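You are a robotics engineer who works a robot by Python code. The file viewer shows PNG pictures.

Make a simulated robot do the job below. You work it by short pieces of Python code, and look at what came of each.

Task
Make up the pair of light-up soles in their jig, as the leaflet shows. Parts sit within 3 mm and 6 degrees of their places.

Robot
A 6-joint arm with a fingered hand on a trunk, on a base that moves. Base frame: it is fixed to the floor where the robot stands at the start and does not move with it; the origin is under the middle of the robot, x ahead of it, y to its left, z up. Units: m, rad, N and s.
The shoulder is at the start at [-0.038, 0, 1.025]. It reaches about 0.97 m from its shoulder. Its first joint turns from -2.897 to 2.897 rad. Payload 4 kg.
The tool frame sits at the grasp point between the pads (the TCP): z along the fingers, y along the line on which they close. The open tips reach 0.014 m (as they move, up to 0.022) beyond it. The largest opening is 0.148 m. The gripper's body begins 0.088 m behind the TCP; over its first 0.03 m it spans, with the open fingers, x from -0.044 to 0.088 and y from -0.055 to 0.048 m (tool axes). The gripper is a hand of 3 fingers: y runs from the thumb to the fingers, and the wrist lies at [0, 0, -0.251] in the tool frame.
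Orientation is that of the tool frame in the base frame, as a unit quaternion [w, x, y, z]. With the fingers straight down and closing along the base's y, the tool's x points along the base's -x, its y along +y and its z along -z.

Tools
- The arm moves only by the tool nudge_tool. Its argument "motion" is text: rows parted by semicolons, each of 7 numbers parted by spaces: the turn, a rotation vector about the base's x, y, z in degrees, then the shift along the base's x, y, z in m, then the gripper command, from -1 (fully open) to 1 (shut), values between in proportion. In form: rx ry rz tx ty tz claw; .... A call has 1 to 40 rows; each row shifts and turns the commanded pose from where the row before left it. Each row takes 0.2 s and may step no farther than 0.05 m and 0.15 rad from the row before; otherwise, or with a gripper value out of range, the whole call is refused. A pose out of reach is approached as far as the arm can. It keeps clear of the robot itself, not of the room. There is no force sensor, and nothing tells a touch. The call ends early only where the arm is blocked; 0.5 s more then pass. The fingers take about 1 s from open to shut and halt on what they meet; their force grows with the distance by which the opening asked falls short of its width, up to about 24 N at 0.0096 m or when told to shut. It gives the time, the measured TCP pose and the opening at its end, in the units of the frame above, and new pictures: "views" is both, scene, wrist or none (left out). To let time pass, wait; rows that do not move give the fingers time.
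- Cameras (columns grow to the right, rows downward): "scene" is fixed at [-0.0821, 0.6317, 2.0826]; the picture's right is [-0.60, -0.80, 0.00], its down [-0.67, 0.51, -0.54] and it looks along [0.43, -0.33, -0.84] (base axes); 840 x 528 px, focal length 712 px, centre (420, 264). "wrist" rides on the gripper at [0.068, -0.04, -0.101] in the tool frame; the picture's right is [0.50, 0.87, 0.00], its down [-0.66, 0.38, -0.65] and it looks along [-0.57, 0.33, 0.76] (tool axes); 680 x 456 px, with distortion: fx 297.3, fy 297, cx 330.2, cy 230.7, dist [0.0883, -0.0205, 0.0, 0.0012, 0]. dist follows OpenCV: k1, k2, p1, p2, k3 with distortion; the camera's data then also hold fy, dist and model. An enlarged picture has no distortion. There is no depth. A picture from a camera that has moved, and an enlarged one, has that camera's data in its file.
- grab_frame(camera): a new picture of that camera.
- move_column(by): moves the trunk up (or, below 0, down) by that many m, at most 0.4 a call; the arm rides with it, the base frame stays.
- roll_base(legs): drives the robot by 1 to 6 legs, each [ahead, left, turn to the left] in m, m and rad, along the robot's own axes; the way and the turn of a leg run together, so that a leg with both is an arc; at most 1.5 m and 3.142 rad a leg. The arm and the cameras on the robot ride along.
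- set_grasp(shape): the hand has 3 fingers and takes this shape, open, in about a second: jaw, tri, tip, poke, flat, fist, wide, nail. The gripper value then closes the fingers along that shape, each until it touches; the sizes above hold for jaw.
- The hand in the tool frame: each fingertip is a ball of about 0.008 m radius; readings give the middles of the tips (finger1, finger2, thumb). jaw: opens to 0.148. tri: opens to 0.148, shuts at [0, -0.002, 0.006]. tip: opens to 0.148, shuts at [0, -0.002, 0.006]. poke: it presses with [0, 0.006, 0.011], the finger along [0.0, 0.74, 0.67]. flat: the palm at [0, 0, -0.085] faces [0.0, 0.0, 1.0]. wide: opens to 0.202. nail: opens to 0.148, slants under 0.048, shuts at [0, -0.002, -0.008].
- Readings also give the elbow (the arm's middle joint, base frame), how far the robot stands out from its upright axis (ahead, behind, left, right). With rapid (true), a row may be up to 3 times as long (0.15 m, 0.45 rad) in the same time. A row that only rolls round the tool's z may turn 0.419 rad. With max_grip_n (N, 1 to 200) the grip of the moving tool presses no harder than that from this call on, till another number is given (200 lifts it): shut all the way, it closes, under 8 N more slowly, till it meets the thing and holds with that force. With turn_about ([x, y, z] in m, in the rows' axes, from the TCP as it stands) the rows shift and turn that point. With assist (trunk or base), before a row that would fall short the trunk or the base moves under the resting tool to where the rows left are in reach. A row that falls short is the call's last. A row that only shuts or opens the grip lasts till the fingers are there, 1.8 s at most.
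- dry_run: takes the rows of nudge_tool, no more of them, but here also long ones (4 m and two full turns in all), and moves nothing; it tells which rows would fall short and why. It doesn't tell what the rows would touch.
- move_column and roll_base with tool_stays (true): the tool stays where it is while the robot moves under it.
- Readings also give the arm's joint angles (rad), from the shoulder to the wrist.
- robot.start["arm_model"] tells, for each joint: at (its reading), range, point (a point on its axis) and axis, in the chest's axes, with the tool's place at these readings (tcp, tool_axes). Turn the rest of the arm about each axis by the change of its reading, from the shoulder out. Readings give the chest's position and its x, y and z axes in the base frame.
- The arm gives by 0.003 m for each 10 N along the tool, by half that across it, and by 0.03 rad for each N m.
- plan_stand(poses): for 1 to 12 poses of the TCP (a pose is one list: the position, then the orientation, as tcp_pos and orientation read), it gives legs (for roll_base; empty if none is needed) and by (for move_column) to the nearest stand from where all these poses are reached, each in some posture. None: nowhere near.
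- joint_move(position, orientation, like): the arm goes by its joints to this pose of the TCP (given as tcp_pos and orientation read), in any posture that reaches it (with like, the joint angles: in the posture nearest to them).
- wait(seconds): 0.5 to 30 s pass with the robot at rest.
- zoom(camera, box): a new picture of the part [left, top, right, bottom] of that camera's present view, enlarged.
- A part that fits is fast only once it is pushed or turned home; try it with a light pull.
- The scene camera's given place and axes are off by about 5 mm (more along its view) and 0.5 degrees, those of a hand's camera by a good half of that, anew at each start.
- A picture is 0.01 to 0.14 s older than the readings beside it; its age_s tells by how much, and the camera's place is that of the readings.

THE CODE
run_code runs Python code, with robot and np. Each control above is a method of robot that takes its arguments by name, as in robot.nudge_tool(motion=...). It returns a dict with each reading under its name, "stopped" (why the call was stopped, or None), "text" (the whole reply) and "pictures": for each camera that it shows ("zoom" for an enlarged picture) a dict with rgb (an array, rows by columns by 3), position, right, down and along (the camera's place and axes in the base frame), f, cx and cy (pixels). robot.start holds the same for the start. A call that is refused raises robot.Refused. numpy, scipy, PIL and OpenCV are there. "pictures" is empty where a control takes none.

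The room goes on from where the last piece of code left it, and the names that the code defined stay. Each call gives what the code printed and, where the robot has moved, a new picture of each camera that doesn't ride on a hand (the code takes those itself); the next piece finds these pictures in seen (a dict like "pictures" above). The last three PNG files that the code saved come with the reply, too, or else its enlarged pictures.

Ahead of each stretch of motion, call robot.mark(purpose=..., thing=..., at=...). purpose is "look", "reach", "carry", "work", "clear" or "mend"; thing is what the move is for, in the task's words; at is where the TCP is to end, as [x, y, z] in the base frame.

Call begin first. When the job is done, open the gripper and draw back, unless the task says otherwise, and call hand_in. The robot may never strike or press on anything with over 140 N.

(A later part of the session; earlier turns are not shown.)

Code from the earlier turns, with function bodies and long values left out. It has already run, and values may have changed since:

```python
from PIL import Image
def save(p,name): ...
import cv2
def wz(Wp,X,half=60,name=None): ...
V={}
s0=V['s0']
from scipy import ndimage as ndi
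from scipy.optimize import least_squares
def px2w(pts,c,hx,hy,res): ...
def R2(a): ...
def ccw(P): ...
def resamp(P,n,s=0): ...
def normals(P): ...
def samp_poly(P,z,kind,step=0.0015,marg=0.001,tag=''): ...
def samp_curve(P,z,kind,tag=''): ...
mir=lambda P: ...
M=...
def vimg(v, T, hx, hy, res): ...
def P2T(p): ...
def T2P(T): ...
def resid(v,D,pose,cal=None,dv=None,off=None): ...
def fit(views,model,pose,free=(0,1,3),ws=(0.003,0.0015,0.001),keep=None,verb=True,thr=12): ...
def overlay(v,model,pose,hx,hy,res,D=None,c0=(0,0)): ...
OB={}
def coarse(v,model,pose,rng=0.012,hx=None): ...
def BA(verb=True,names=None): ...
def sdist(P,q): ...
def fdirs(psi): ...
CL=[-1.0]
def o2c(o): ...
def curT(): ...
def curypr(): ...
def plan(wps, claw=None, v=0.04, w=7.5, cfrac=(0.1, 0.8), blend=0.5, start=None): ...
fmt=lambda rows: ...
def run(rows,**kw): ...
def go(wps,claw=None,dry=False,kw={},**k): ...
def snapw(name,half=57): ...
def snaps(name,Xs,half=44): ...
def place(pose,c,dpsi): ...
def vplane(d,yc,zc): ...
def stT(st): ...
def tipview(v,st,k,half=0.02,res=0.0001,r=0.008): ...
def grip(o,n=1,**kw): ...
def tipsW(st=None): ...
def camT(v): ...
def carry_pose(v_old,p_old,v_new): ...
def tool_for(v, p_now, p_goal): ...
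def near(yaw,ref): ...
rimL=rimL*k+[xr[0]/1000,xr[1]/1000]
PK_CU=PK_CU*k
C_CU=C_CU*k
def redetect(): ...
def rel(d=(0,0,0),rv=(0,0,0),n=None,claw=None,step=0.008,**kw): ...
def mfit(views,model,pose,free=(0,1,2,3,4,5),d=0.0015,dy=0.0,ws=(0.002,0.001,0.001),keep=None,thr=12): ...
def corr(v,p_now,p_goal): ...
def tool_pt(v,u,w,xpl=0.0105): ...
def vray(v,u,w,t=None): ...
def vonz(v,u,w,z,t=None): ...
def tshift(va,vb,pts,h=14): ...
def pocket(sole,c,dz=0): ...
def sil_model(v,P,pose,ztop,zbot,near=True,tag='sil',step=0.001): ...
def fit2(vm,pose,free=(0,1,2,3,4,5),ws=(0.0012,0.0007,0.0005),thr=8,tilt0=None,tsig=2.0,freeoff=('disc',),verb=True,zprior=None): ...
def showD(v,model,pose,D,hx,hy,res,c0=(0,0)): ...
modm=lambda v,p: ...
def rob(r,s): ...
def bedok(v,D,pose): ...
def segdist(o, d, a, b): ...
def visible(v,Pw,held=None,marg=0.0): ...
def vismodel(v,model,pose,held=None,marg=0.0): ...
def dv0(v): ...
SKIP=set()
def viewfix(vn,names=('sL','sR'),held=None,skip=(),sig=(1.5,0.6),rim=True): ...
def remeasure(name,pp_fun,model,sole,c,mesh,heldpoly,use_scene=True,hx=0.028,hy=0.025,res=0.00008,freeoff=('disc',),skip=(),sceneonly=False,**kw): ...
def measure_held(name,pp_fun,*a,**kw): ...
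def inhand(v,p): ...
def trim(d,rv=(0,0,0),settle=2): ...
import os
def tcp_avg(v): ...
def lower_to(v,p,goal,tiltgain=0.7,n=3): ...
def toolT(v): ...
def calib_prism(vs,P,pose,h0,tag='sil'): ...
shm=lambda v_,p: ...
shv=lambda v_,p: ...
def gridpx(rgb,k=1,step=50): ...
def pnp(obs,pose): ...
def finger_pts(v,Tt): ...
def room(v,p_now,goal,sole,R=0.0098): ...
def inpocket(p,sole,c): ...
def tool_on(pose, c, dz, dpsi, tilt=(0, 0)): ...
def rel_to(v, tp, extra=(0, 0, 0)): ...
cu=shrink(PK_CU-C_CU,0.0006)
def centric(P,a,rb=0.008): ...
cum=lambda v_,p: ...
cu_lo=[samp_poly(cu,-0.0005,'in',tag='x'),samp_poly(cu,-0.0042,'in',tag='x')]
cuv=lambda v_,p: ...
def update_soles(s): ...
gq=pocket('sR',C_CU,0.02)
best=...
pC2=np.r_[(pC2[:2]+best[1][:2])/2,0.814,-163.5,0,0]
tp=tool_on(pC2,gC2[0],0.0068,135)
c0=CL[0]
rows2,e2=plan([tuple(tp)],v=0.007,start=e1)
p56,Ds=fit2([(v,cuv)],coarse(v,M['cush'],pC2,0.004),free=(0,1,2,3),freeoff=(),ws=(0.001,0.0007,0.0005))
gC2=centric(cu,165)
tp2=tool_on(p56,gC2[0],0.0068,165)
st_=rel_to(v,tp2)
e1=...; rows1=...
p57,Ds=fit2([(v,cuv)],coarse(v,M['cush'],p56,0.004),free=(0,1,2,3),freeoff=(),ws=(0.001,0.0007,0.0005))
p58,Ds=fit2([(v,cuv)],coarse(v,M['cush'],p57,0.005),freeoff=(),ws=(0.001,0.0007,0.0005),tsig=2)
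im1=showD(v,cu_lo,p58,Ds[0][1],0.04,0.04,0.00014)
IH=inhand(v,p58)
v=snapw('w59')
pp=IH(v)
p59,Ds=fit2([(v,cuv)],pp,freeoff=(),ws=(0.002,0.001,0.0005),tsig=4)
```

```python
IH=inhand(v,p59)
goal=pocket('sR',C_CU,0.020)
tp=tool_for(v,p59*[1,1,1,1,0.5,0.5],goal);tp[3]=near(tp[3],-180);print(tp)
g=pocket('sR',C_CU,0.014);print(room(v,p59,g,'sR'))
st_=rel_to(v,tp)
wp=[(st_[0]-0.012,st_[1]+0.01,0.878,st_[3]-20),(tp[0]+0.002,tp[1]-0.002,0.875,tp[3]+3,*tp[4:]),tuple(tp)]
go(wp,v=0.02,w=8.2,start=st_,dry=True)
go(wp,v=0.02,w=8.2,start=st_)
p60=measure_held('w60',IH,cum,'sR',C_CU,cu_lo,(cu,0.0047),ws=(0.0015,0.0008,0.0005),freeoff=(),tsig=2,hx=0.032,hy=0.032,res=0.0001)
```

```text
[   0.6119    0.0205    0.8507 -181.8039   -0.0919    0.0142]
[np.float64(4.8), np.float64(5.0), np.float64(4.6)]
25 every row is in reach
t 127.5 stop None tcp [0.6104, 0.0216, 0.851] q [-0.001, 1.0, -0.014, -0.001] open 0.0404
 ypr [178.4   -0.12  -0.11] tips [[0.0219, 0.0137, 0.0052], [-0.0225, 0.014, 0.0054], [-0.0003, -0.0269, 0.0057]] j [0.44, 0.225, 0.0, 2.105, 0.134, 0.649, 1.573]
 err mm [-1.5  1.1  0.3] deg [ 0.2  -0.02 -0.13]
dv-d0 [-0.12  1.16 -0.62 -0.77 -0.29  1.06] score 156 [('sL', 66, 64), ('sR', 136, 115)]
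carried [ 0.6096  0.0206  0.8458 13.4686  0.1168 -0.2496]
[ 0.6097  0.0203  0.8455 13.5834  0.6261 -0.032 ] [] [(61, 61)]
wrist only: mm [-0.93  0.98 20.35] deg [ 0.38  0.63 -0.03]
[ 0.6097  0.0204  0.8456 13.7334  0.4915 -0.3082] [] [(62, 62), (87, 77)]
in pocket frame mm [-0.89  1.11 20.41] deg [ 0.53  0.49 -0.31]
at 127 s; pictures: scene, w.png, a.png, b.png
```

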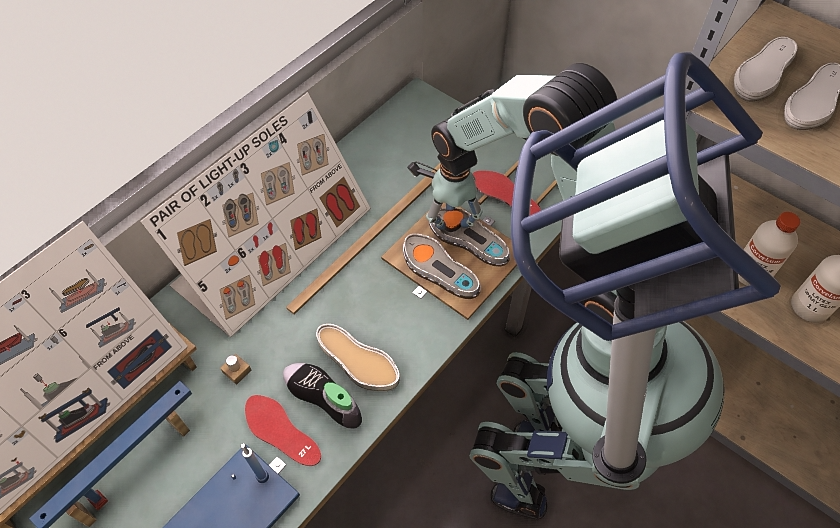

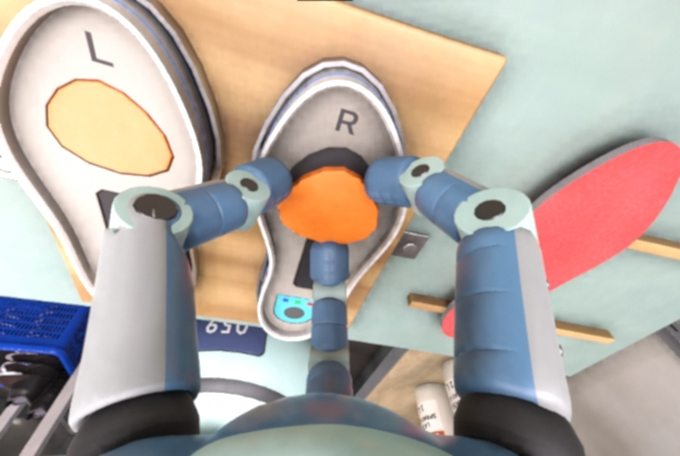

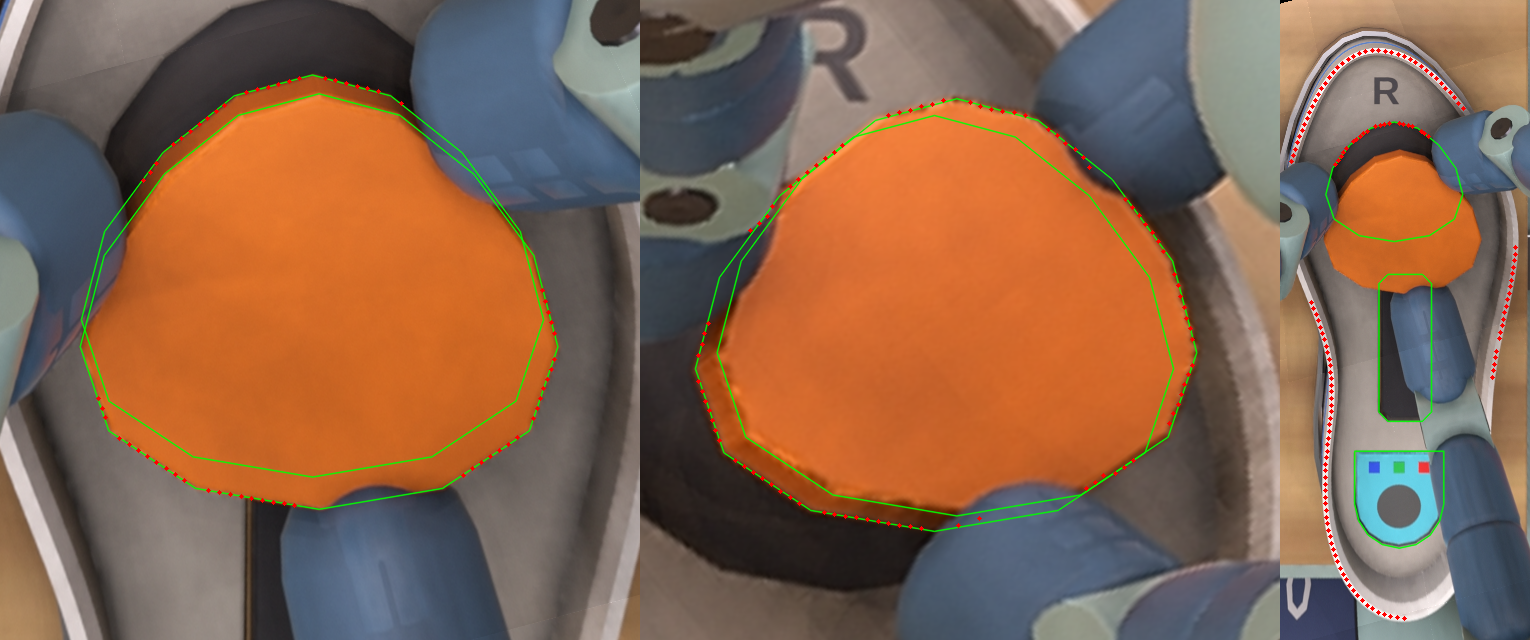

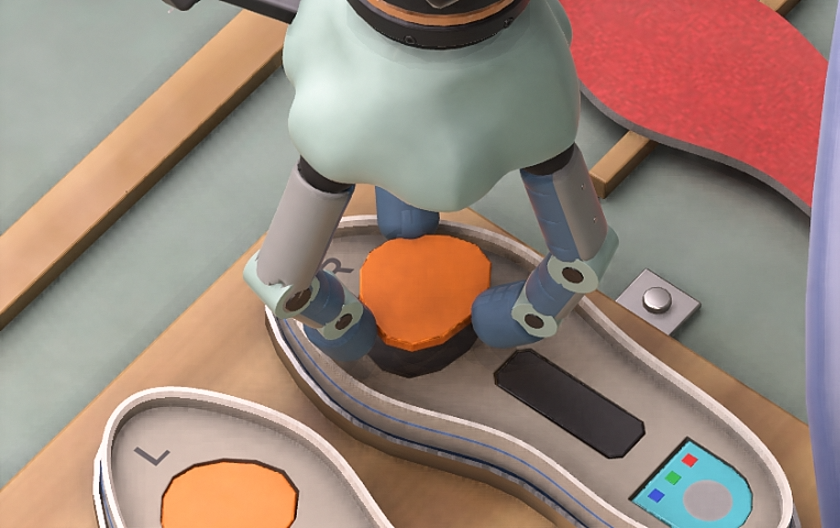

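```python
IH=inhand(V['w60'],p60)
g=pocket('sR',C_CU,0.0148)
lower_to(V['w60'],p60,g,tiltgain=0.0)
p61=measure_held('w61',IH,cum,'sR',C_CU,cu_lo,(cu,0.0047),ws=(0.001,0.0007,0.0005),freeoff=(),tsig=1.5,hx=0.032,hy=0.032,res=0.00015)
os.remove('w.png');os.remove('b.png')
```

```text
move mm [ 1.13 -0.89 -5.61] [-0.   -0.   -0.53]
t 128.6 stop None tcp [0.6121, 0.0214, 0.8465] q [-0.002, 1.0, -0.017, -0.001] open 0.0408
 ypr [178.05  -0.12  -0.23] tips [[0.0219, 0.0137, 0.0052], [-0.0229, 0.0123, 0.005], [-0.0003, -0.0269, 0.0057]] j [0.443, 0.236, 0.0, 2.103, 0.138, 0.639, 1.576]
dv-d0 [-0.62  1.21 -0.68 -0.94 -1.05  1.15] score 157 [('sL', 67, 66), ('sR', 135, 129)]
carried [ 0.611   0.0194  0.8414 13.3031  0.4749 -0.3465]
[ 0.6107  0.0194  0.8414 12.3741  0.7651 -0.4488] [] [(61, 61)]
wrist only: mm [-0.14 -0.18 16.24] deg [-0.83  0.77 -0.45]
[ 0.6107  0.0194  0.8415 12.6389  0.6754 -0.5425] [] [(61, 61), (84, 76)]
in pocket frame mm [-0.09 -0.13 16.3 ] deg [-0.57  0.68 -0.54]
at 129 s; pictures: scene, a.png
```

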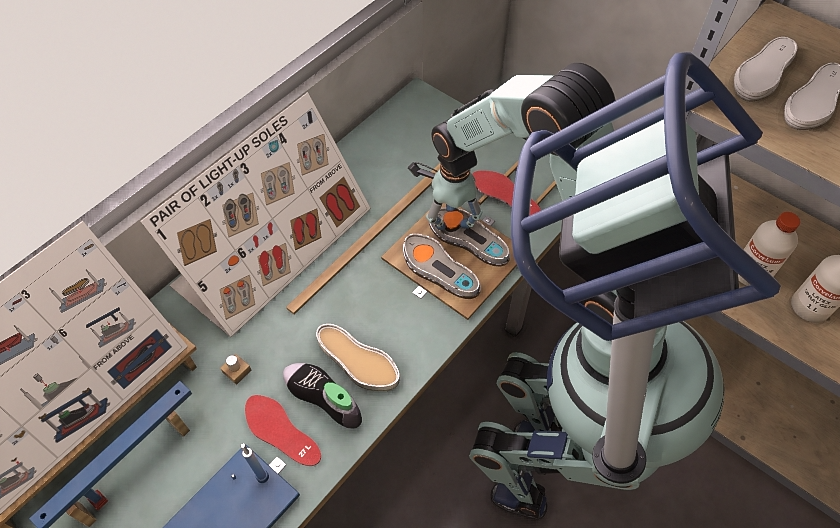

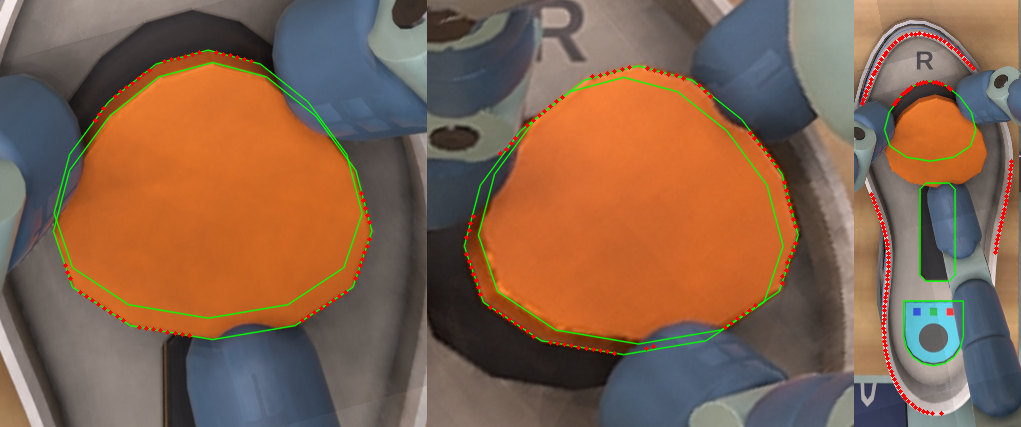

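```python
c=o2c(0.052)
run([np.r_[0,0,0,0,0,0.001,c],np.r_[0,0,0,0,0,0.002,c],np.r_[0,0,0,0,0,0.004,c],np.r_[0,0,0,0,0,0.0,c]])
g=pocket('sR',C_CU,-0.0007)
v=snapw('w62');v['dv']=dv0(v);s=snaps('s62',[g[:3]],40)
viewfix('w62',skip=('pkcu',))
Image.fromarray(np.hstack([overlay(v_,cu_lo[:1],g,0.04,0.04,0.00012) for v_ in(v,s)])).save('a.png')
```

```text
t 129.8 stop None tcp [0.6131, 0.0196, 0.8525] q [-0.002, 1.0, -0.017, -0.001] open 0.0522
 ypr [178.05  -0.12  -0.23] tips [[0.0293, 0.0167, 0.0055], [-0.0297, 0.0172, 0.0055], [0.0001, -0.0329, 0.0061]] j [0.445, 0.223, 0.0, 2.098, 0.136, 0.656, 1.576]
dv-d0 [-0.52  1.65 -0.17 -1.18  0.01  0.73] score 155 [('sL', 63, 63), ('sR', 113, 112)]
at 130 s; pictures: scene, a.png
```

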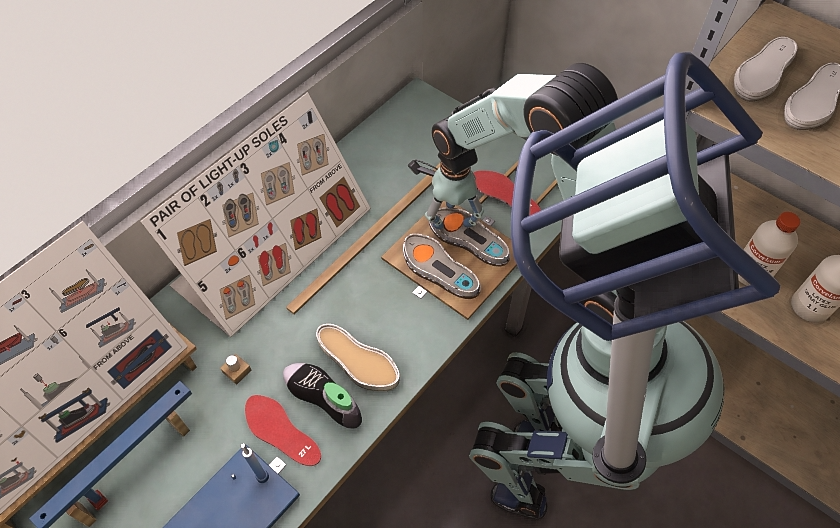

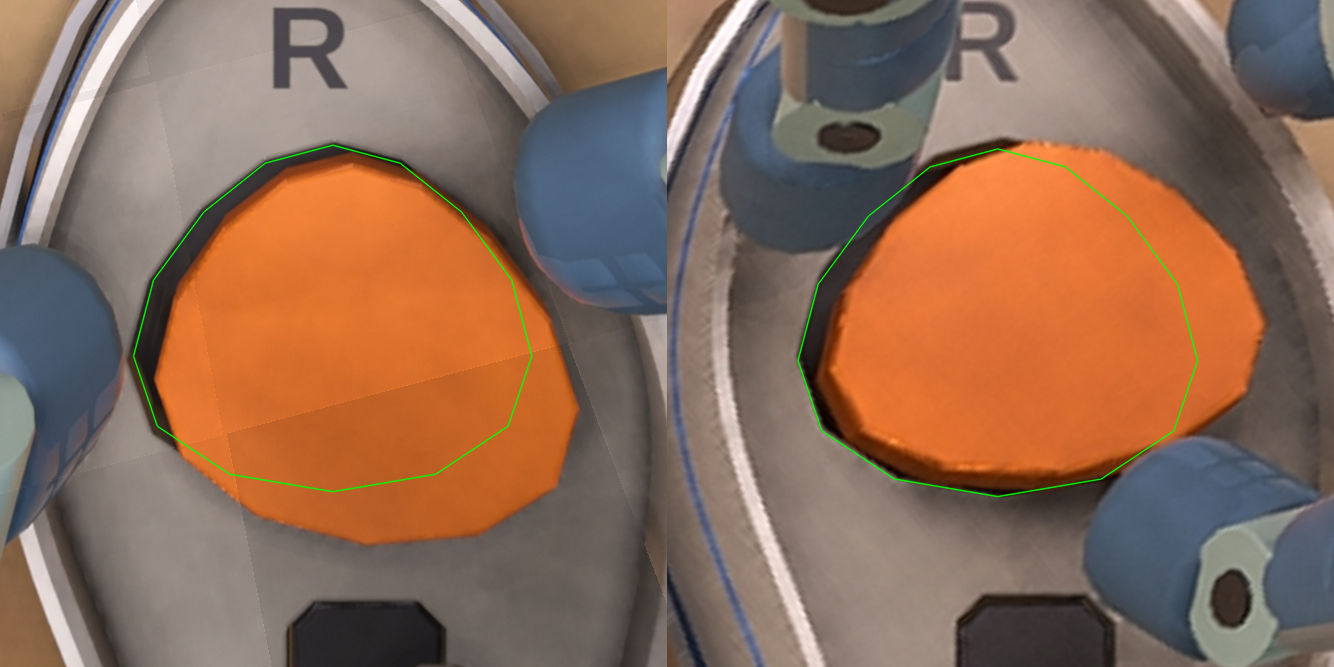

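```python
s=snaps('s62',[g[:3],[0.53,0.11,0.82],[0.555,0.0,0.82]],40);SKIP.add(('sR','pkcu'));update_soles(s)
g0=pocket('sR',C_CU,0)
def orange_sil(v_,p): return vismodel(v_,cum(v_,p),p,marg=-0.002)
best=None
for init_ in([-0.001,-0.002,0.004,0,5,-9],[0,-0.002,0.003,0,3,-8],[-0.001,-0.003,0.0035,-2,6,-7],[-0.0015,-0.002,0.004,2,8,-8]):
    p0=T2P(P2T(g0)@P2T(init_))
    p_,Ds=fit2([(v,orange_sil),(s,orange_sil)],p0,freeoff=(),ws=(0.002,0.001,0.0005),tsig=15,verb=False)
    sc=sum(np.exp(-(resid(v_,D,p_)/0.0002)**2).sum() for v_,D in Ds);print(round(sc),end=' ');inpocket(p_,'sR',C_CU)
    if best is None or sc>best[0]: best=(sc,p_,Ds)
p62=best[1]
Image.fromarray(np.hstack([showD(v_,cu_lo,p62,D,0.035,0.035,0.0001) for v_,D in best[2]])).save('a.png')
```

```text
[ 0.5299  0.1083  0.8252 13.0232  0.      0.    ] [(182, 182, 0.07)]
  moved [ 0.    0.04 -0.02]
[ 0.555   0.0025  0.8252 13.1698  0.      0.    ] [(112, 111, 0.06)]
  moved [-0.06  0.04 -0.04]
171 in pocket frame [-0.47 -2.17  4.77] [ 1.18  5.42 -9.33]
172 in pocket frame [-0.47 -2.18  4.76] [ 1.19  5.5  -9.32]
171 in pocket frame [-0.47 -2.17  4.77] [ 1.18  5.42 -9.33]
170 in pocket frame [-0.47 -2.17  4.77] [ 1.18  5.41 -9.33]
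at 130 s; pictures: a.png
```

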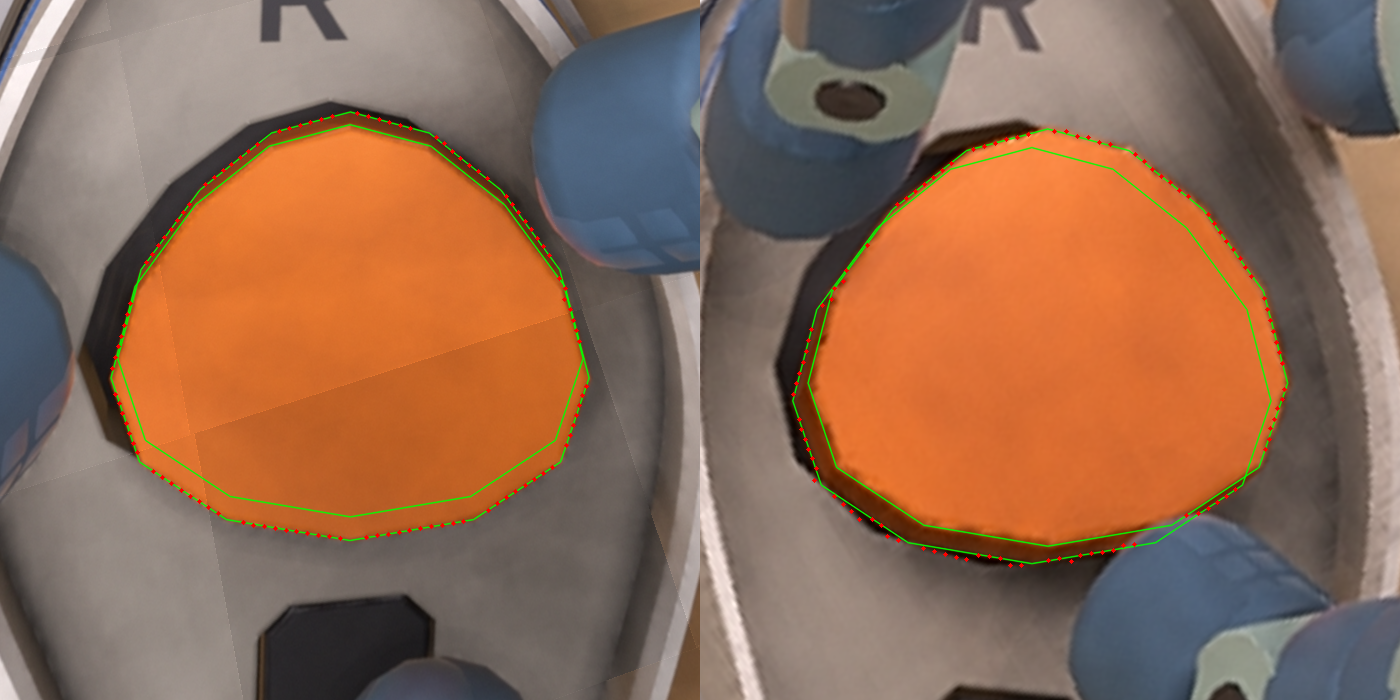

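```python
tp=T2P(P2T(g0)@P2T([0.0025,0.002,0.0198]));st_=rel_to(v,tp);tp[3]=st_[3];tp[4:]=st_[4:];print(st_,tp)
robot.mark(purpose='mend',thing='cushion',at=list(tp[:3]))
c1=o2c(0.002)
d=tp[:3]-st_[:3]
run([np.r_[0,0,0,d[0],d[1],0.001,c1],np.r_[0,0,0,0,0,0,c1]])
run([np.r_[0,0,0,0,0,(d[2]-0.001)*a,c1] for a in(0.45,0.35,0.2,0)])
v=snapw('w63');v['dv']=dv0(v);s=snaps('s63',[g[:3]],40);viewfix('w63')
print('tcp in pocket frame',(np.linalg.inv(P2T(g0))@toolT(v))[:3,3]*1000)
p63,Ds=fit2([(v,orange_sil),(s,orange_sil)],p62,freeoff=(),ws=(0.002,0.001,0.0005),tsig=15);inpocket(p63,'sR',C_CU)
Image.fromarray(np.hstack([showD(v_,cu_lo,p63,D,0.035,0.035,0.00012) for v_,D in Ds])).save('a.png')
```

```text
[   0.6122    0.0194    0.8539 -182.014    -0.1998   -0.1244] [   0.6127    0.0221    0.845  -182.014    -0.1998   -0.1244]
t 130.7 stop None tcp [0.6133, 0.0226, 0.8536] q [-0.002, 1.0, -0.017, -0.001] open 0.0365
 ypr [178.05  -0.12  -0.23] tips [[0.0219, 0.0132, 0.0056], [-0.0219, 0.0136, 0.0055], [0.0, -0.0261, 0.0051]] j [0.44, 0.222, 0.0, 2.096, 0.133, 0.66, 1.583]
t 132.1 stop None tcp [0.6134, 0.0228, 0.8452] q [-0.001, 1.0, -0.017, 0.0] open 0.0002
 ypr [178.05  -0.    -0.11] tips [[0.0056, 0.005, 0.0083], [-0.0083, 0.005, 0.0059], [-0.0004, -0.0076, 0.0063]] j [0.436, 0.241, 0.0, 2.098, 0.134, 0.637, 1.583]
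dv-d0 [ 0.17  1.6  -0.4  -0.61 -0.1   1.28] score 168 [('sL', 81, 80), ('sR', 116, 114)]
tcp in pocket frame [ 3.2685  1.8254 21.0239]
[  0.6107   0.0189   0.8283  12.4236   8.7414 -11.2742] [] [(35, 21), (47, 26)]
in pocket frame [-0.15 -0.67  3.11] [ -0.75   8.74 -11.27]
at 132 s; pictures: scene, a.png
```

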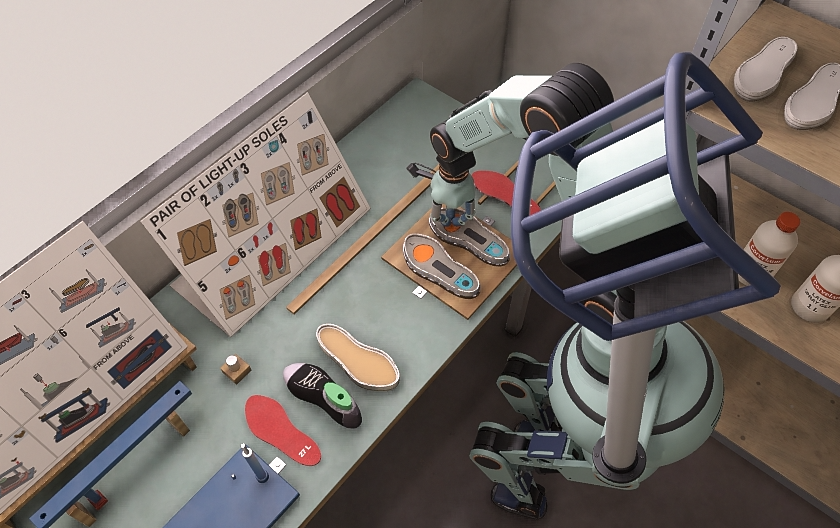

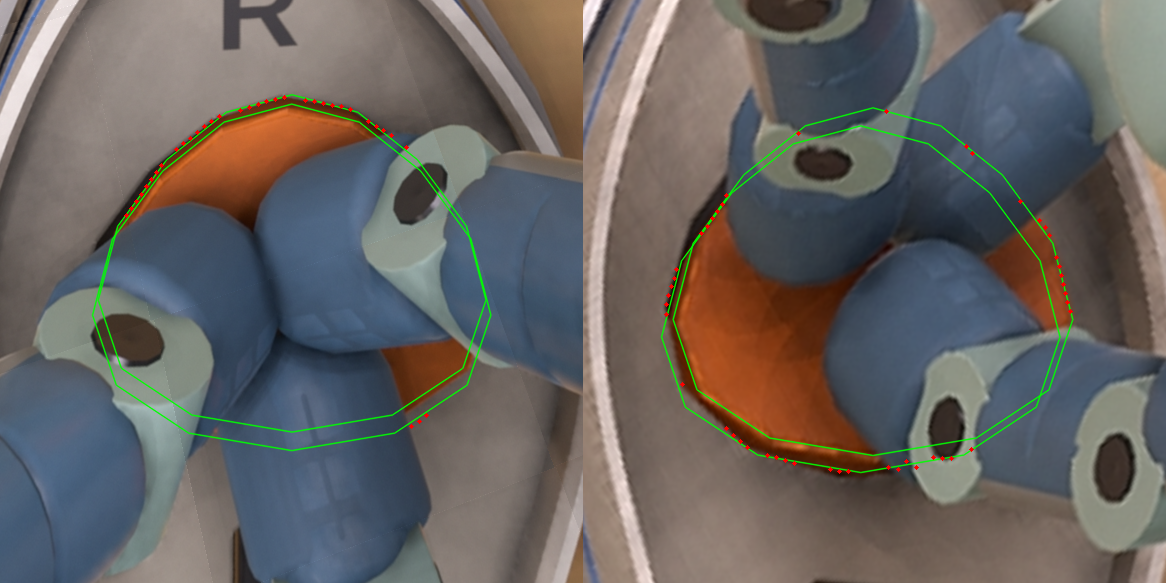

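```python
pk=[samp_poly(PK_CU-C_CU,0,'in')]
Image.fromarray(np.vstack([np.hstack([(255*(overlay(V[n],pk,g0,0.032,0.035,0.00013)/255)**0.7).astype(np.uint8) for n in row]) for row in(('w62','s62'),('w63','s63'))])).save('a.png')
```

```text
at 132 s; pictures: a.png
```

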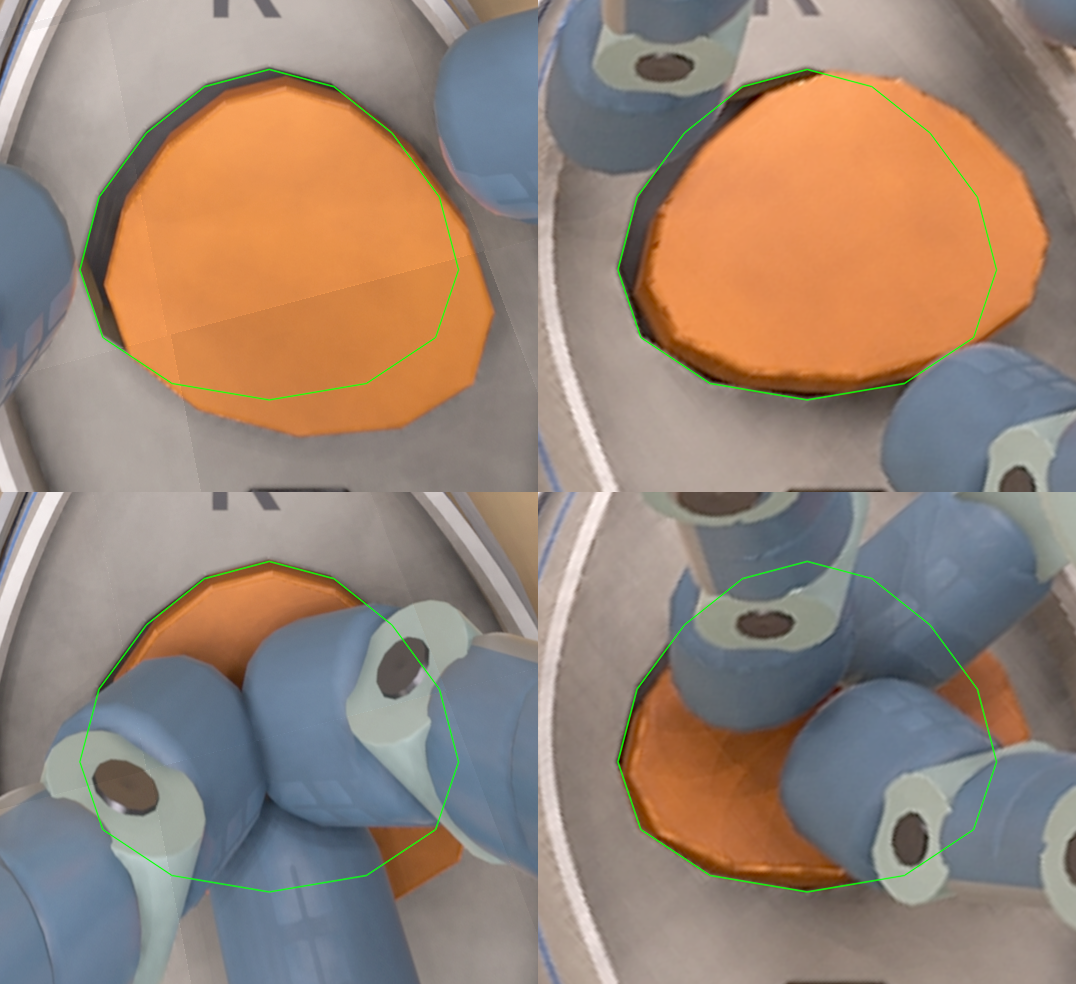

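```python
def insole_dir(a,b): return R2(np.radians(13.2))@[a,b]
run([np.r_[0,0,0,*insole_dir(0.0004,0.0012),-0.0015,c1],np.r_[0,0,0,*insole_dir(0.0002,0.0006),-0.002,c1],np.r_[0,0,0,0,0,-0.002,c1],np.r_[0,0,0,0,0,-0.0001,c1],np.r_[0,0,0,0,0,0,c1]])
v=snapw('w64');v['dv']=dv0(v);s=snaps('s64',[g[:3]],40);viewfix('w64')
print('tcp in pocket frame',(np.linalg.inv(P2T(g0))@toolT(v))[:3,3]*1000)
Image.fromarray(np.hstack([(255*(overlay(V[n],pk,g0,0.032,0.035,0.00013)/255)**0.7).astype(np.uint8) for n in('w64','s64')])).save('a.png')
```

```text
t 133.2 stop None tcp [0.6137, 0.0253, 0.8432] q [0.001, 1.0, -0.017, 0.001] open 0.0002
 ypr [178.05   0.12   0.11] tips [[0.005, 0.003, 0.0053], [-0.0075, 0.0045, 0.0058], [-0.0006, -0.0065, 0.0063]] j [0.429, 0.248, 0.0, 2.101, 0.134, 0.621, 1.588]
dv-d0 [-0.    0.65 -0.06 -0.25 -0.43  0.48] score 111 [('sL', 80, 79), ('sR', 95, 52)]
tcp in pocket frame [ 3.6406  3.9804 17.2917]
at 133 s; pictures: scene, a.png
```

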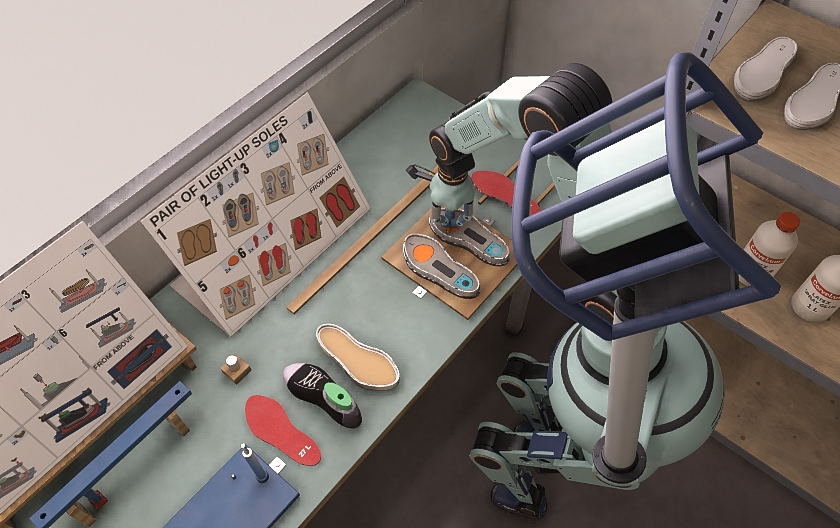

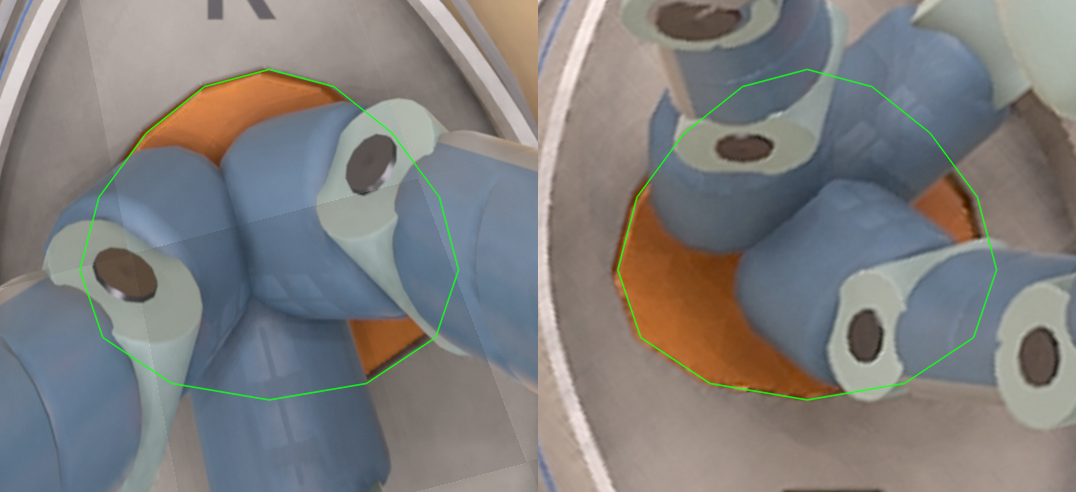

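```python
zt_=0.8035
cI=((0.437,0.565),0.11,0.06,0.00016)
im=vimg(s0,P2T([0.437,0.565,zt_,0]),0.11,0.06,0.00016)
r_=im.astype(int);mask=((r_[...,0]-r_[...,1])>60).astype(np.uint8);mask=ndi.binary_fill_holes(mask).astype(np.uint8)
cs_,_=cv2.findContours(mask,cv2.RETR_EXTERNAL,cv2.CHAIN_APPROX_NONE);cn=max(cs_,key=cv2.contourArea)[:,0,:].astype(float)+0.5
Pw=ccw(resamp(px2w(cn[::10],*cI),200,s=len(cn[::10])*(0.0001)**2))
Pw=Pw+normals(Pw)*0.00008
def f(x): return [sdist(rimL,q_)[0]*1000+x[3] for q_ in (Pw[::2]-x[:2]/1000)@R2(np.radians(x[2]))]
s_=least_squares(f,[425,563,14,3.5]);print(s_.x,np.std(s_.fun),np.max(abs(s_.fun)))
insL=(Pw-s_.x[:2]/1000)@R2(np.radians(s_.x[2]));print(insL.min(0),insL.max(0))
OB['iL']=dict(m='insL',pose=np.r_[s_.x[:2]/1000,zt_,s_.x[2],0,0])
M['insL']=[samp_curve(insL,0,'in',tag='ins')];M['insR']=[samp_curve(mir(insL),0,'in',tag='ins')]
pr=coarse(s0,M['insR'],[0.598,-0.137,0.8115,5],0.015)
pr,_=fit([s0],M['insR'],pr,ws=(0.005,0.003,0.001,0.001));OB['iR']=dict(m='insR',pose=pr)
ims=[]
for vn in('w16','w60','w28'):
    pq,Ds=fit2([(s0,M['insR']),(V[vn],lambda v_,p:vismodel(v_,M['insR'],p))],pr,free=(0,1,2,3),freeoff=(),ws=(0.003,0.0015,0.001))
Image.fromarray(np.hstack([overlay(s0,M['insL'],OB['iL']['pose'],0.11,0.05,0.00022,c0=(0.01,0)),overlay(s0,M['insR'],pr,0.11,0.05,0.00022,c0=(0.01,0)),overlay(V['w16'],M['insR'],pq,0.11,0.05,0.00022,c0=(0.01,0))])).save('a.png')
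```

```text
[430.2357 557.9517  14.8368   2.8504] 0.07012844547007017 0.23846282878536185
[-0.0815 -0.0392] [0.106  0.0333]
[ 0.5998 -0.142   0.8115  8.9951  0.      0.    ] [(200, 198, 0.06)]
[ 0.5985 -0.1407  0.8137  8.9826  0.      0.    ] [] [(200, 193), (89, 89)]
[ 0.5983 -0.1405  0.8139  8.9366  0.      0.    ] [] [(200, 170), (94, 46)]
[ 0.5986 -0.1407  0.8136  8.9972  0.      0.    ] [] [(200, 192), (24, 18)]
at 133 s; pictures: a.png
```

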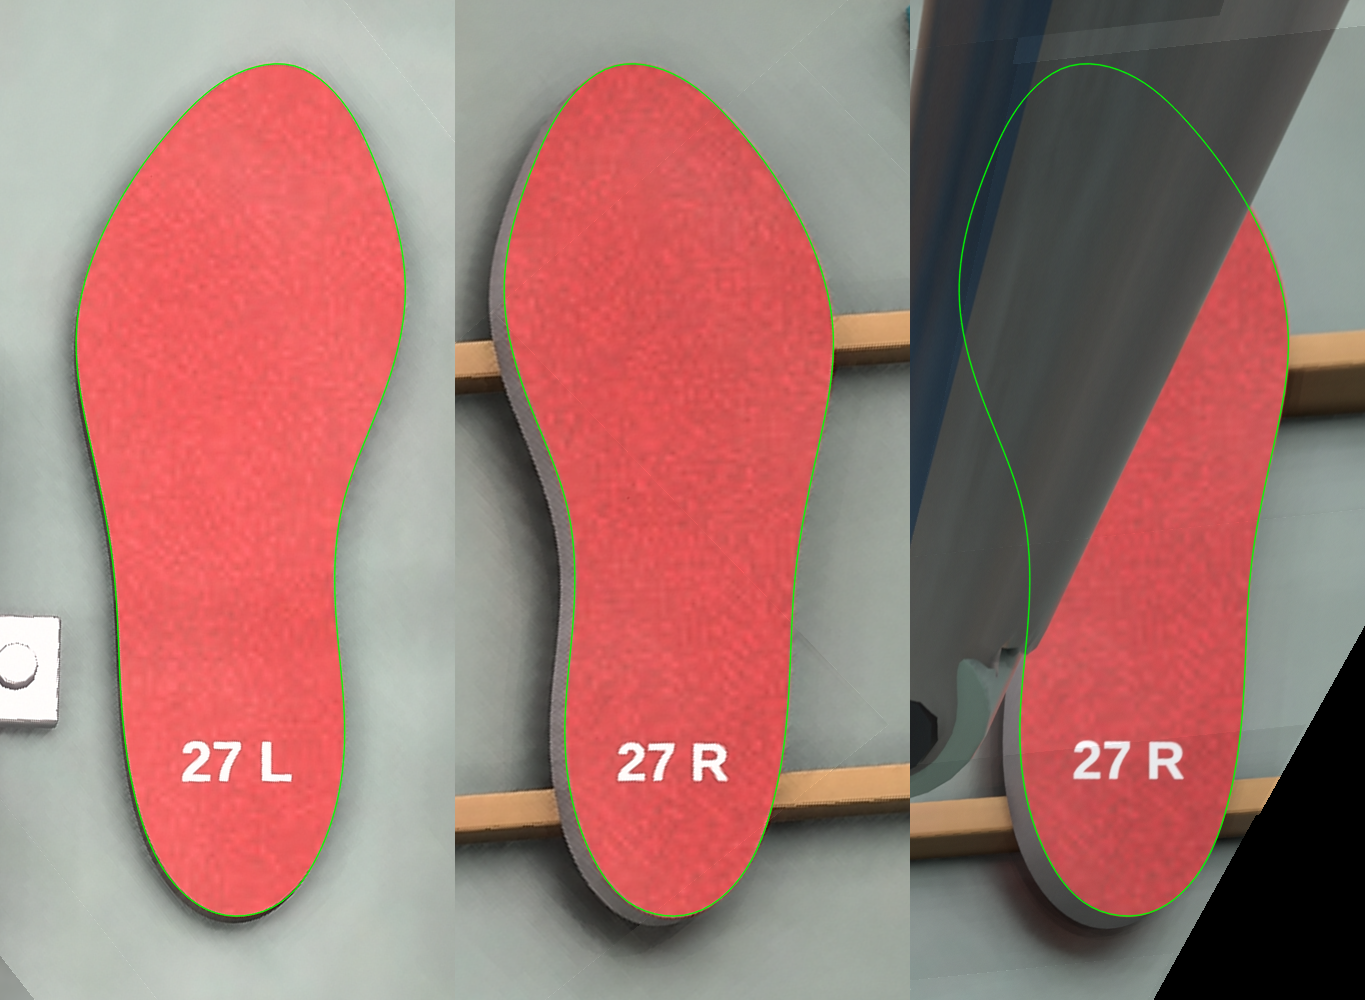

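```python
def centroid(P):
    x,y=P.T;x2,y2=np.roll(x,-1),np.roll(y,-1);c=x*y2-x2*y;A=c.sum()/2;return np.array([((x+x2)*c).sum(),((y+y2)*c).sum()])/6/A,A
print(centroid(insL))
def enum(P,rb=0.008):
    out=[]
    for a in range(0,120,5):
        seen=[]
        for cx in np.arange(-0.06,0.08,0.012):
            def f(x): return [sdist(P,x[:2]/1000+x[2]/1000*d)[0]*1000-rb*1000 for d in fdirs(a)]
            s_=least_squares(f,[cx*1000,0,45],max_nfev=30)
            if s_.cost>1e-3 or not(25<s_.x[2]<72) or any(np.linalg.norm(s_.x-q_)<2 for q_ in seen): continue
            seen.append(s_.x);x=s_.x/1000;ds=fdirs(a);ns=[sdist(P,x[:2]+x[2]*d)[1] for d in ds]
            ang=[np.degrees(np.arctan2(d[0]*n[1]-d[1]*n[0],d@n)) for d,n in zip(ds,ns)]
            out.append((max(np.abs(ang)),a,x,np.round(ang),np.array([(x[:2]+x[2]*d)*1000 for d in ds]).round()))
    return sorted(out,key=lambda t:t[0])
EN=enum(insL)
for m_,a,x,ang,tips in EN[:42]: print(a,(x*1000).round(1),ang,tips.tolist())
```

```text
(array([ 0.0175, -0.0024]), np.float64(0.009548504756482085))
85 [64.6 -3.5 49.3] [ 18. -24.  11.] [[36.0, -44.0], [44.0, 41.0], [114.0, -8.0]]
80 [65.3 -5.2 49.3] [ 21. -25.   2.] [[34.0, -43.0], [48.0, 41.0], [114.0, -14.0]]
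75 [64.7 -6.8 49.3] [ 25. -22.  -5.] [[30.0, -42.0], [52.0, 41.0], [112.0, -20.0]]
90 [62.9 -1.8 49.3] [ 14. -25.  18.] [[38.0, -44.0], [38.0, 41.0], [112.0, -2.0]]
95 [60.4 -0.2 49.3] [ 10. -26.  26.] [[40.0, -45.0], [32.0, 40.0], [110.0, 4.0]]
70 [62.9 -8.2 49.3] [ 28. -20. -15.] [[25.0, -40.0], [54.0, 40.0], [109.0, -25.0]]
100 [57.1  1.2 49.2] [  5. -28.  29.] [[40.0, -45.0], [25.0, 39.0], [106.0, 10.0]]
35 [-51.9  -2.7  37.4] [  5.  29. -30.] [[-89.0, -6.0], [-36.0, 31.0], [-30.0, -33.0]]
105 [52.8  2.6 49.2] [  0. -33.  31.] [[40.0, -45.0], [18.0, 37.0], [100.0, 15.0]]
65 [59.8 -9.1 49.4] [ 33. -17. -24.] [[19.0, -37.0], [55.0, 40.0], [105.0, -30.0]]
30 [-52.   -1.1  37.5] [ -5.  34. -26.] [[-90.0, -1.0], [-33.0, 31.0], [-33.0, -34.0]]
40 [-51.   -4.2  37.5] [ 10.  25. -34.] [[-88.0, -11.0], [-38.0, 31.0], [-27.0, -33.0]]
25 [-51.1   0.6  37.8] [ -8.  38. -22.] [[-89.0, 4.0], [-29.0, 32.0], [-35.0, -34.0]]
110 [47.7  3.9 49.3] [ -5. -38.  31.] [[39.0, -45.0], [10.0, 36.0], [94.0, 21.0]]
45 [-48.9  -5.7  37.9] [ 17.  21. -39.] [[-86.0, -16.0], [-39.0, 31.0], [-22.0, -33.0]]
60 [55.  -9.7 49.9] [ 42. -11. -30.] [[12.0, -35.0], [55.0, 40.0], [98.0, -35.0]]
20 [-48.9   2.4  38.4] [-19.  42. -17.] [[-87.0, 9.0], [-24.0, 32.0], [-36.0, -34.0]]
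50 [-45.3  -7.1  38.7] [ 25.  15. -46.] [[-82.0, -20.0], [-39.0, 31.0], [-16.0, -32.0]]
115 [41.4  5.4 49.7] [-11. -46.  31.] [[37.0, -44.0], [1.0, 34.0], [86.0, 26.0]]
15 [-44.9   4.3  39.3] [-26.  48. -12.] [[-83.0, 15.0], [-17.0, 32.0], [-35.0, -34.0]]
0 [32.8  7.4 50.2] [-55.  32. -19.] [[-11.0, 33.0], [76.0, 33.0], [33.0, -43.0]]
55 [-38.1  -8.7  40.1] [ 34.   9. -56.] [[-74.0, -26.0], [-35.0, 31.0], [-5.0, -32.0]]
10 [-37.4   6.8  40.7] [-37.  57.  -5.] [[-76.0, 21.0], [-6.0, 33.0], [-30.0, -33.0]]
55 [ 45.8 -10.2  51.4] [ 59.  -2. -32.] [[-1.0, -32.0], [50.0, 41.0], [88.0, -40.0]]
5 [18.6 10.7 49.8] [-63.  41. -27.] [[-27.0, 32.0], [59.0, 39.0], [23.0, -39.0]]
55 [-13.2 -13.2  46. ] [ 55.  10. -77.] [[-55.0, -33.0], [-9.0, 33.0], [24.0, -40.0]]
at 133 s; pictures: none, as the robot has not moved
```

```python
insR=mir(insL)
def centric2(P,a,c0,r0,rb=0.008):
    def f(x): return [sdist(P,x[:2]/1000+x[2]/1000*d)[0]*1000-rb*1000 for d in fdirs(a)]
    x=least_squares(f,[c0[0]*1000,c0[1]*1000,r0*1000]).x/1000
    return x[:2],x[2],[round(np.degrees(np.arcsin(np.cross(np.r_[d,0],np.r_[sdist(P,x[:2]+x[2]*d)[1],0])[2]))) for d in fdirs(a)]
OB['iR']['pose']=np.array([0.5985,-0.1407,0.8137,8.98,0,0])
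gI=centric2(insR,148,(-0.052,0.002),0.0375);print(gI)
tp=tool_on(OB['iR']['pose'],gI[0],0.036,148);tp[3]=near(tp[3],-200);print(tp)
robot.mark(purpose='reach',thing='right insole',at=[tp[0],tp[1],0.819])
st_=rel_to(v,tp);st_[2]-=0.002
wp=[(st_[0],st_[1],0.885,st_[3]),(tp[0],tp[1]+0.005,0.885,tp[3]),tuple(tp)]
go(wp,claw=o2c(0.076),cfrac=(0.2,0.6),v=0.03,start=st_)
v=snapw('w65');v['dv']=dv0(v);save(v['full'],'w.png')
insv=lambda m:(lambda v_,p:vismodel(v_,M[m],p))
pI,Ds=fit2([(v,insv('insR'))],coarse(v,vismodel(v,M['insR'],OB['iR']['pose']),OB['iR']['pose'],0.004),free=(0,1,2,3),freeoff=(),zprior=(0.8137,0.001));print(pI-OB['iR']['pose'])
Image.fromarray(showD(v,M['insR'],pI,Ds[0][1],0.11,0.06,0.00028,c0=(0.0,0))).save('a.png')
s=snaps('s65',[[0.53,0.11,0.82],[0.555,0.0,0.82]]);update_soles(s);save(s['tiles'][1],'b.png')
```

```text
(array([-0.0521,  0.0017]), np.float64(0.037423273141249325), [-32, 0, 28])
[   0.5468   -0.1471    0.8497 -203.02      0.        0.    ]
t 135.9 stop None tcp [0.5453, -0.1462, 0.848] q [-0.004, 0.979, -0.202, 0.0] open 0.0752
 ypr [156.68  -0.09  -0.45] tips [[0.0398, 0.0232, 0.0057], [-0.0384, 0.023, 0.0065], [-0.0001, -0.0461, 0.0057]] j [0.908, 0.199, 0.0, 2.248, 0.279, 0.6, 1.361]
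 err mm [-1.5  0.9 -1.7] deg [-0.3  -0.09 -0.45]
[ 0.5975 -0.1406  0.812   8.9619  0.      0.    ] [] [(105, 102)]
[-0.001   0.0001 -0.0017 -0.0181  0.      0.    ]
[ 0.5299  0.1083  0.8252 13.0484  0.      0.    ] [(185, 185, 0.06)]
  moved [-0.   -0.04  0.03]
[ 0.5547  0.0026  0.8252 13.5915  0.      0.    ] [(178, 178, 0.05)]
  moved [-0.28  0.12  0.42]
at 136 s; pictures: scene, w.png, a.png, b.png
```

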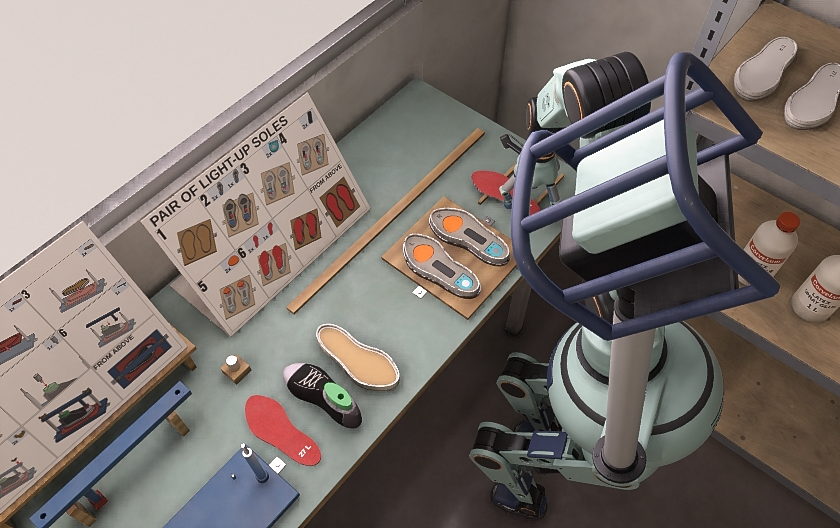

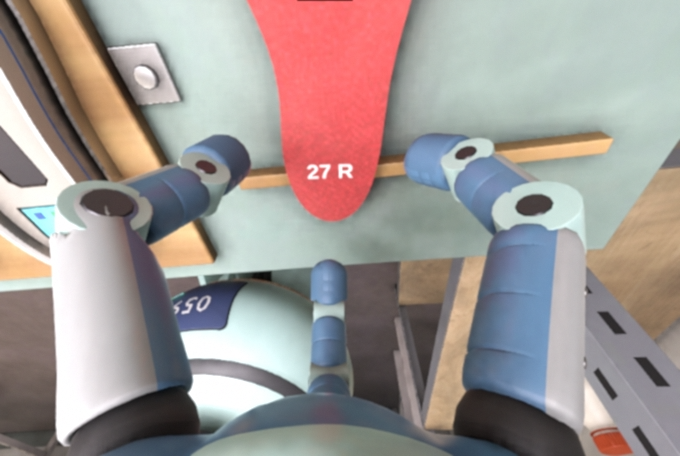

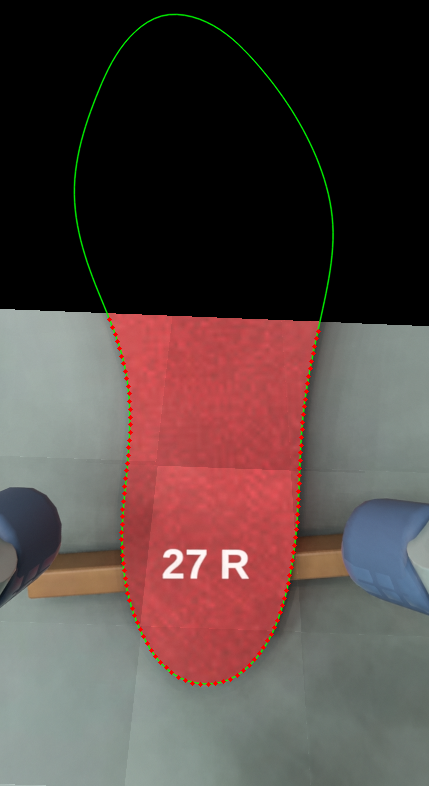

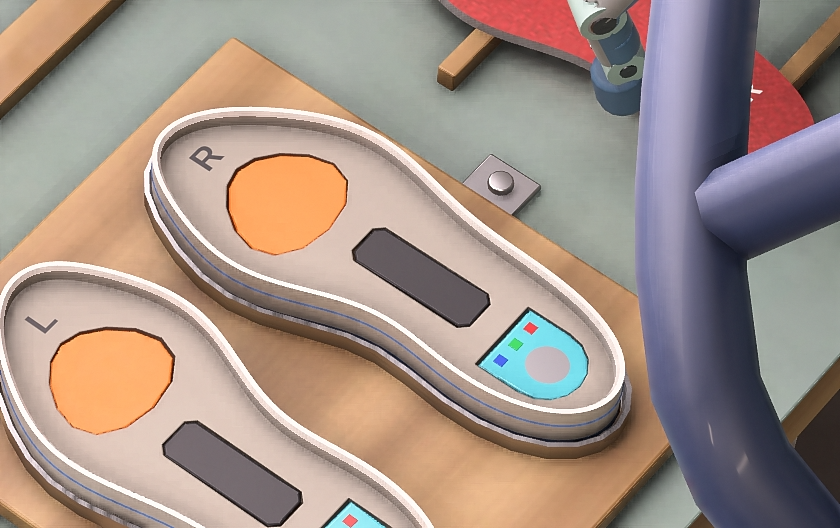

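```python
tp=tool_on(pI,gI[0],0.0050,148);tp[3]=near(tp[3],-200)
go([tuple(tp)],v=0.009,start=rel_to(v,tp))
grip(0.051,max_grip_n=9)
v=snapw('w66');v['dv']=dv0(v)
p66,Ds=fit2([(v,insv('insR'))],coarse(v,vismodel(v,M['insR'],pI),pI,0.005),freeoff=(),ws=(0.002,0.001,0.0005),tsig=2);print(p66-pI,(np.linalg.inv(P2T(p66))@toolT(v))[:3,3]*1000)
im1=showD(v,M['insR'],p66,Ds[0][1],0.07,0.06,0.0002,c0=(-0.04,0))
IH=inhand(v,p66)
gq=pocket('sR',gI[0]*[1,-1],0.02)
robot.mark(purpose='carry',thing='right insole',at=[gq[0],gq[1],0.846])
rel((0,0,0.02),n=3)
v=snapw('w67');v['dv']=dv0(v);pp=IH(v)
p67,Ds=fit2([(v,insv('insR'))],pp,freeoff=(),ws=(0.003,0.0015,0.0007),tsig=6);print(p67-pp,(np.linalg.inv(P2T(p67))@toolT(v))[:3,3]*1000)
Image.fromarray(np.hstack([im1,showD(v,M['insR'],p67,Ds[0][1],0.07,0.06,0.0002,c0=(-0.04,0))])).save('a.png')
```

```text
t 137.3 stop None tcp [0.5471, -0.1479, 0.8162] q [0.002, 0.979, -0.202, 0.001] open 0.0752
 ypr [156.68   0.16   0.2 ] tips [[0.0398, 0.0232, 0.0057], [-0.0384, 0.023, 0.0065], [-0.0001, -0.0461, 0.0057]] j [0.892, 0.276, 0.0, 2.264, 0.304, 0.501, 1.342]
 err mm [ 1.3 -0.9 -0.8] deg [-0.28  0.16  0.2 ]
t 138.4 stop None tcp [0.547, -0.1478, 0.8164] q [0.002, 0.979, -0.202, 0.001] open 0.0546
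 ypr [156.68   0.16   0.2 ] tips [[0.0295, 0.0169, 0.0065], [-0.0286, 0.0165, 0.0047], [0.0004, -0.0351, 0.0051]] j [0.892, 0.274, 0.0, 2.264, 0.304, 0.501, 1.342]
[ 0.6015 -0.1412  0.8129  9.832   0.2242  0.5429] [] [(79, 79)]
[ 0.004  -0.0006  0.001   0.87    0.2242  0.5429] [-54.479    1.9053   3.3844]
t 139.3 stop None tcp [0.5465, -0.1473, 0.8359] q [0.002, 0.979, -0.202, 0.002] open 0.0543
 ypr [156.68   0.27   0.18] tips [[0.0295, 0.0169, 0.0065], [-0.0286, 0.0165, 0.0047], [0.0004, -0.0351, 0.0051]] j [0.901, 0.227, 0.0, 2.257, 0.278, 0.553, 1.365]
[ 0.6008 -0.1405  0.8322  9.8991  0.4151  0.4862] [] [(78, 77)]
[ 0.0001  0.0001 -0.0003  0.0938  0.1943 -0.0367] [-54.5738   1.8938   3.5184]
at 139 s; pictures: scene, a.png
```

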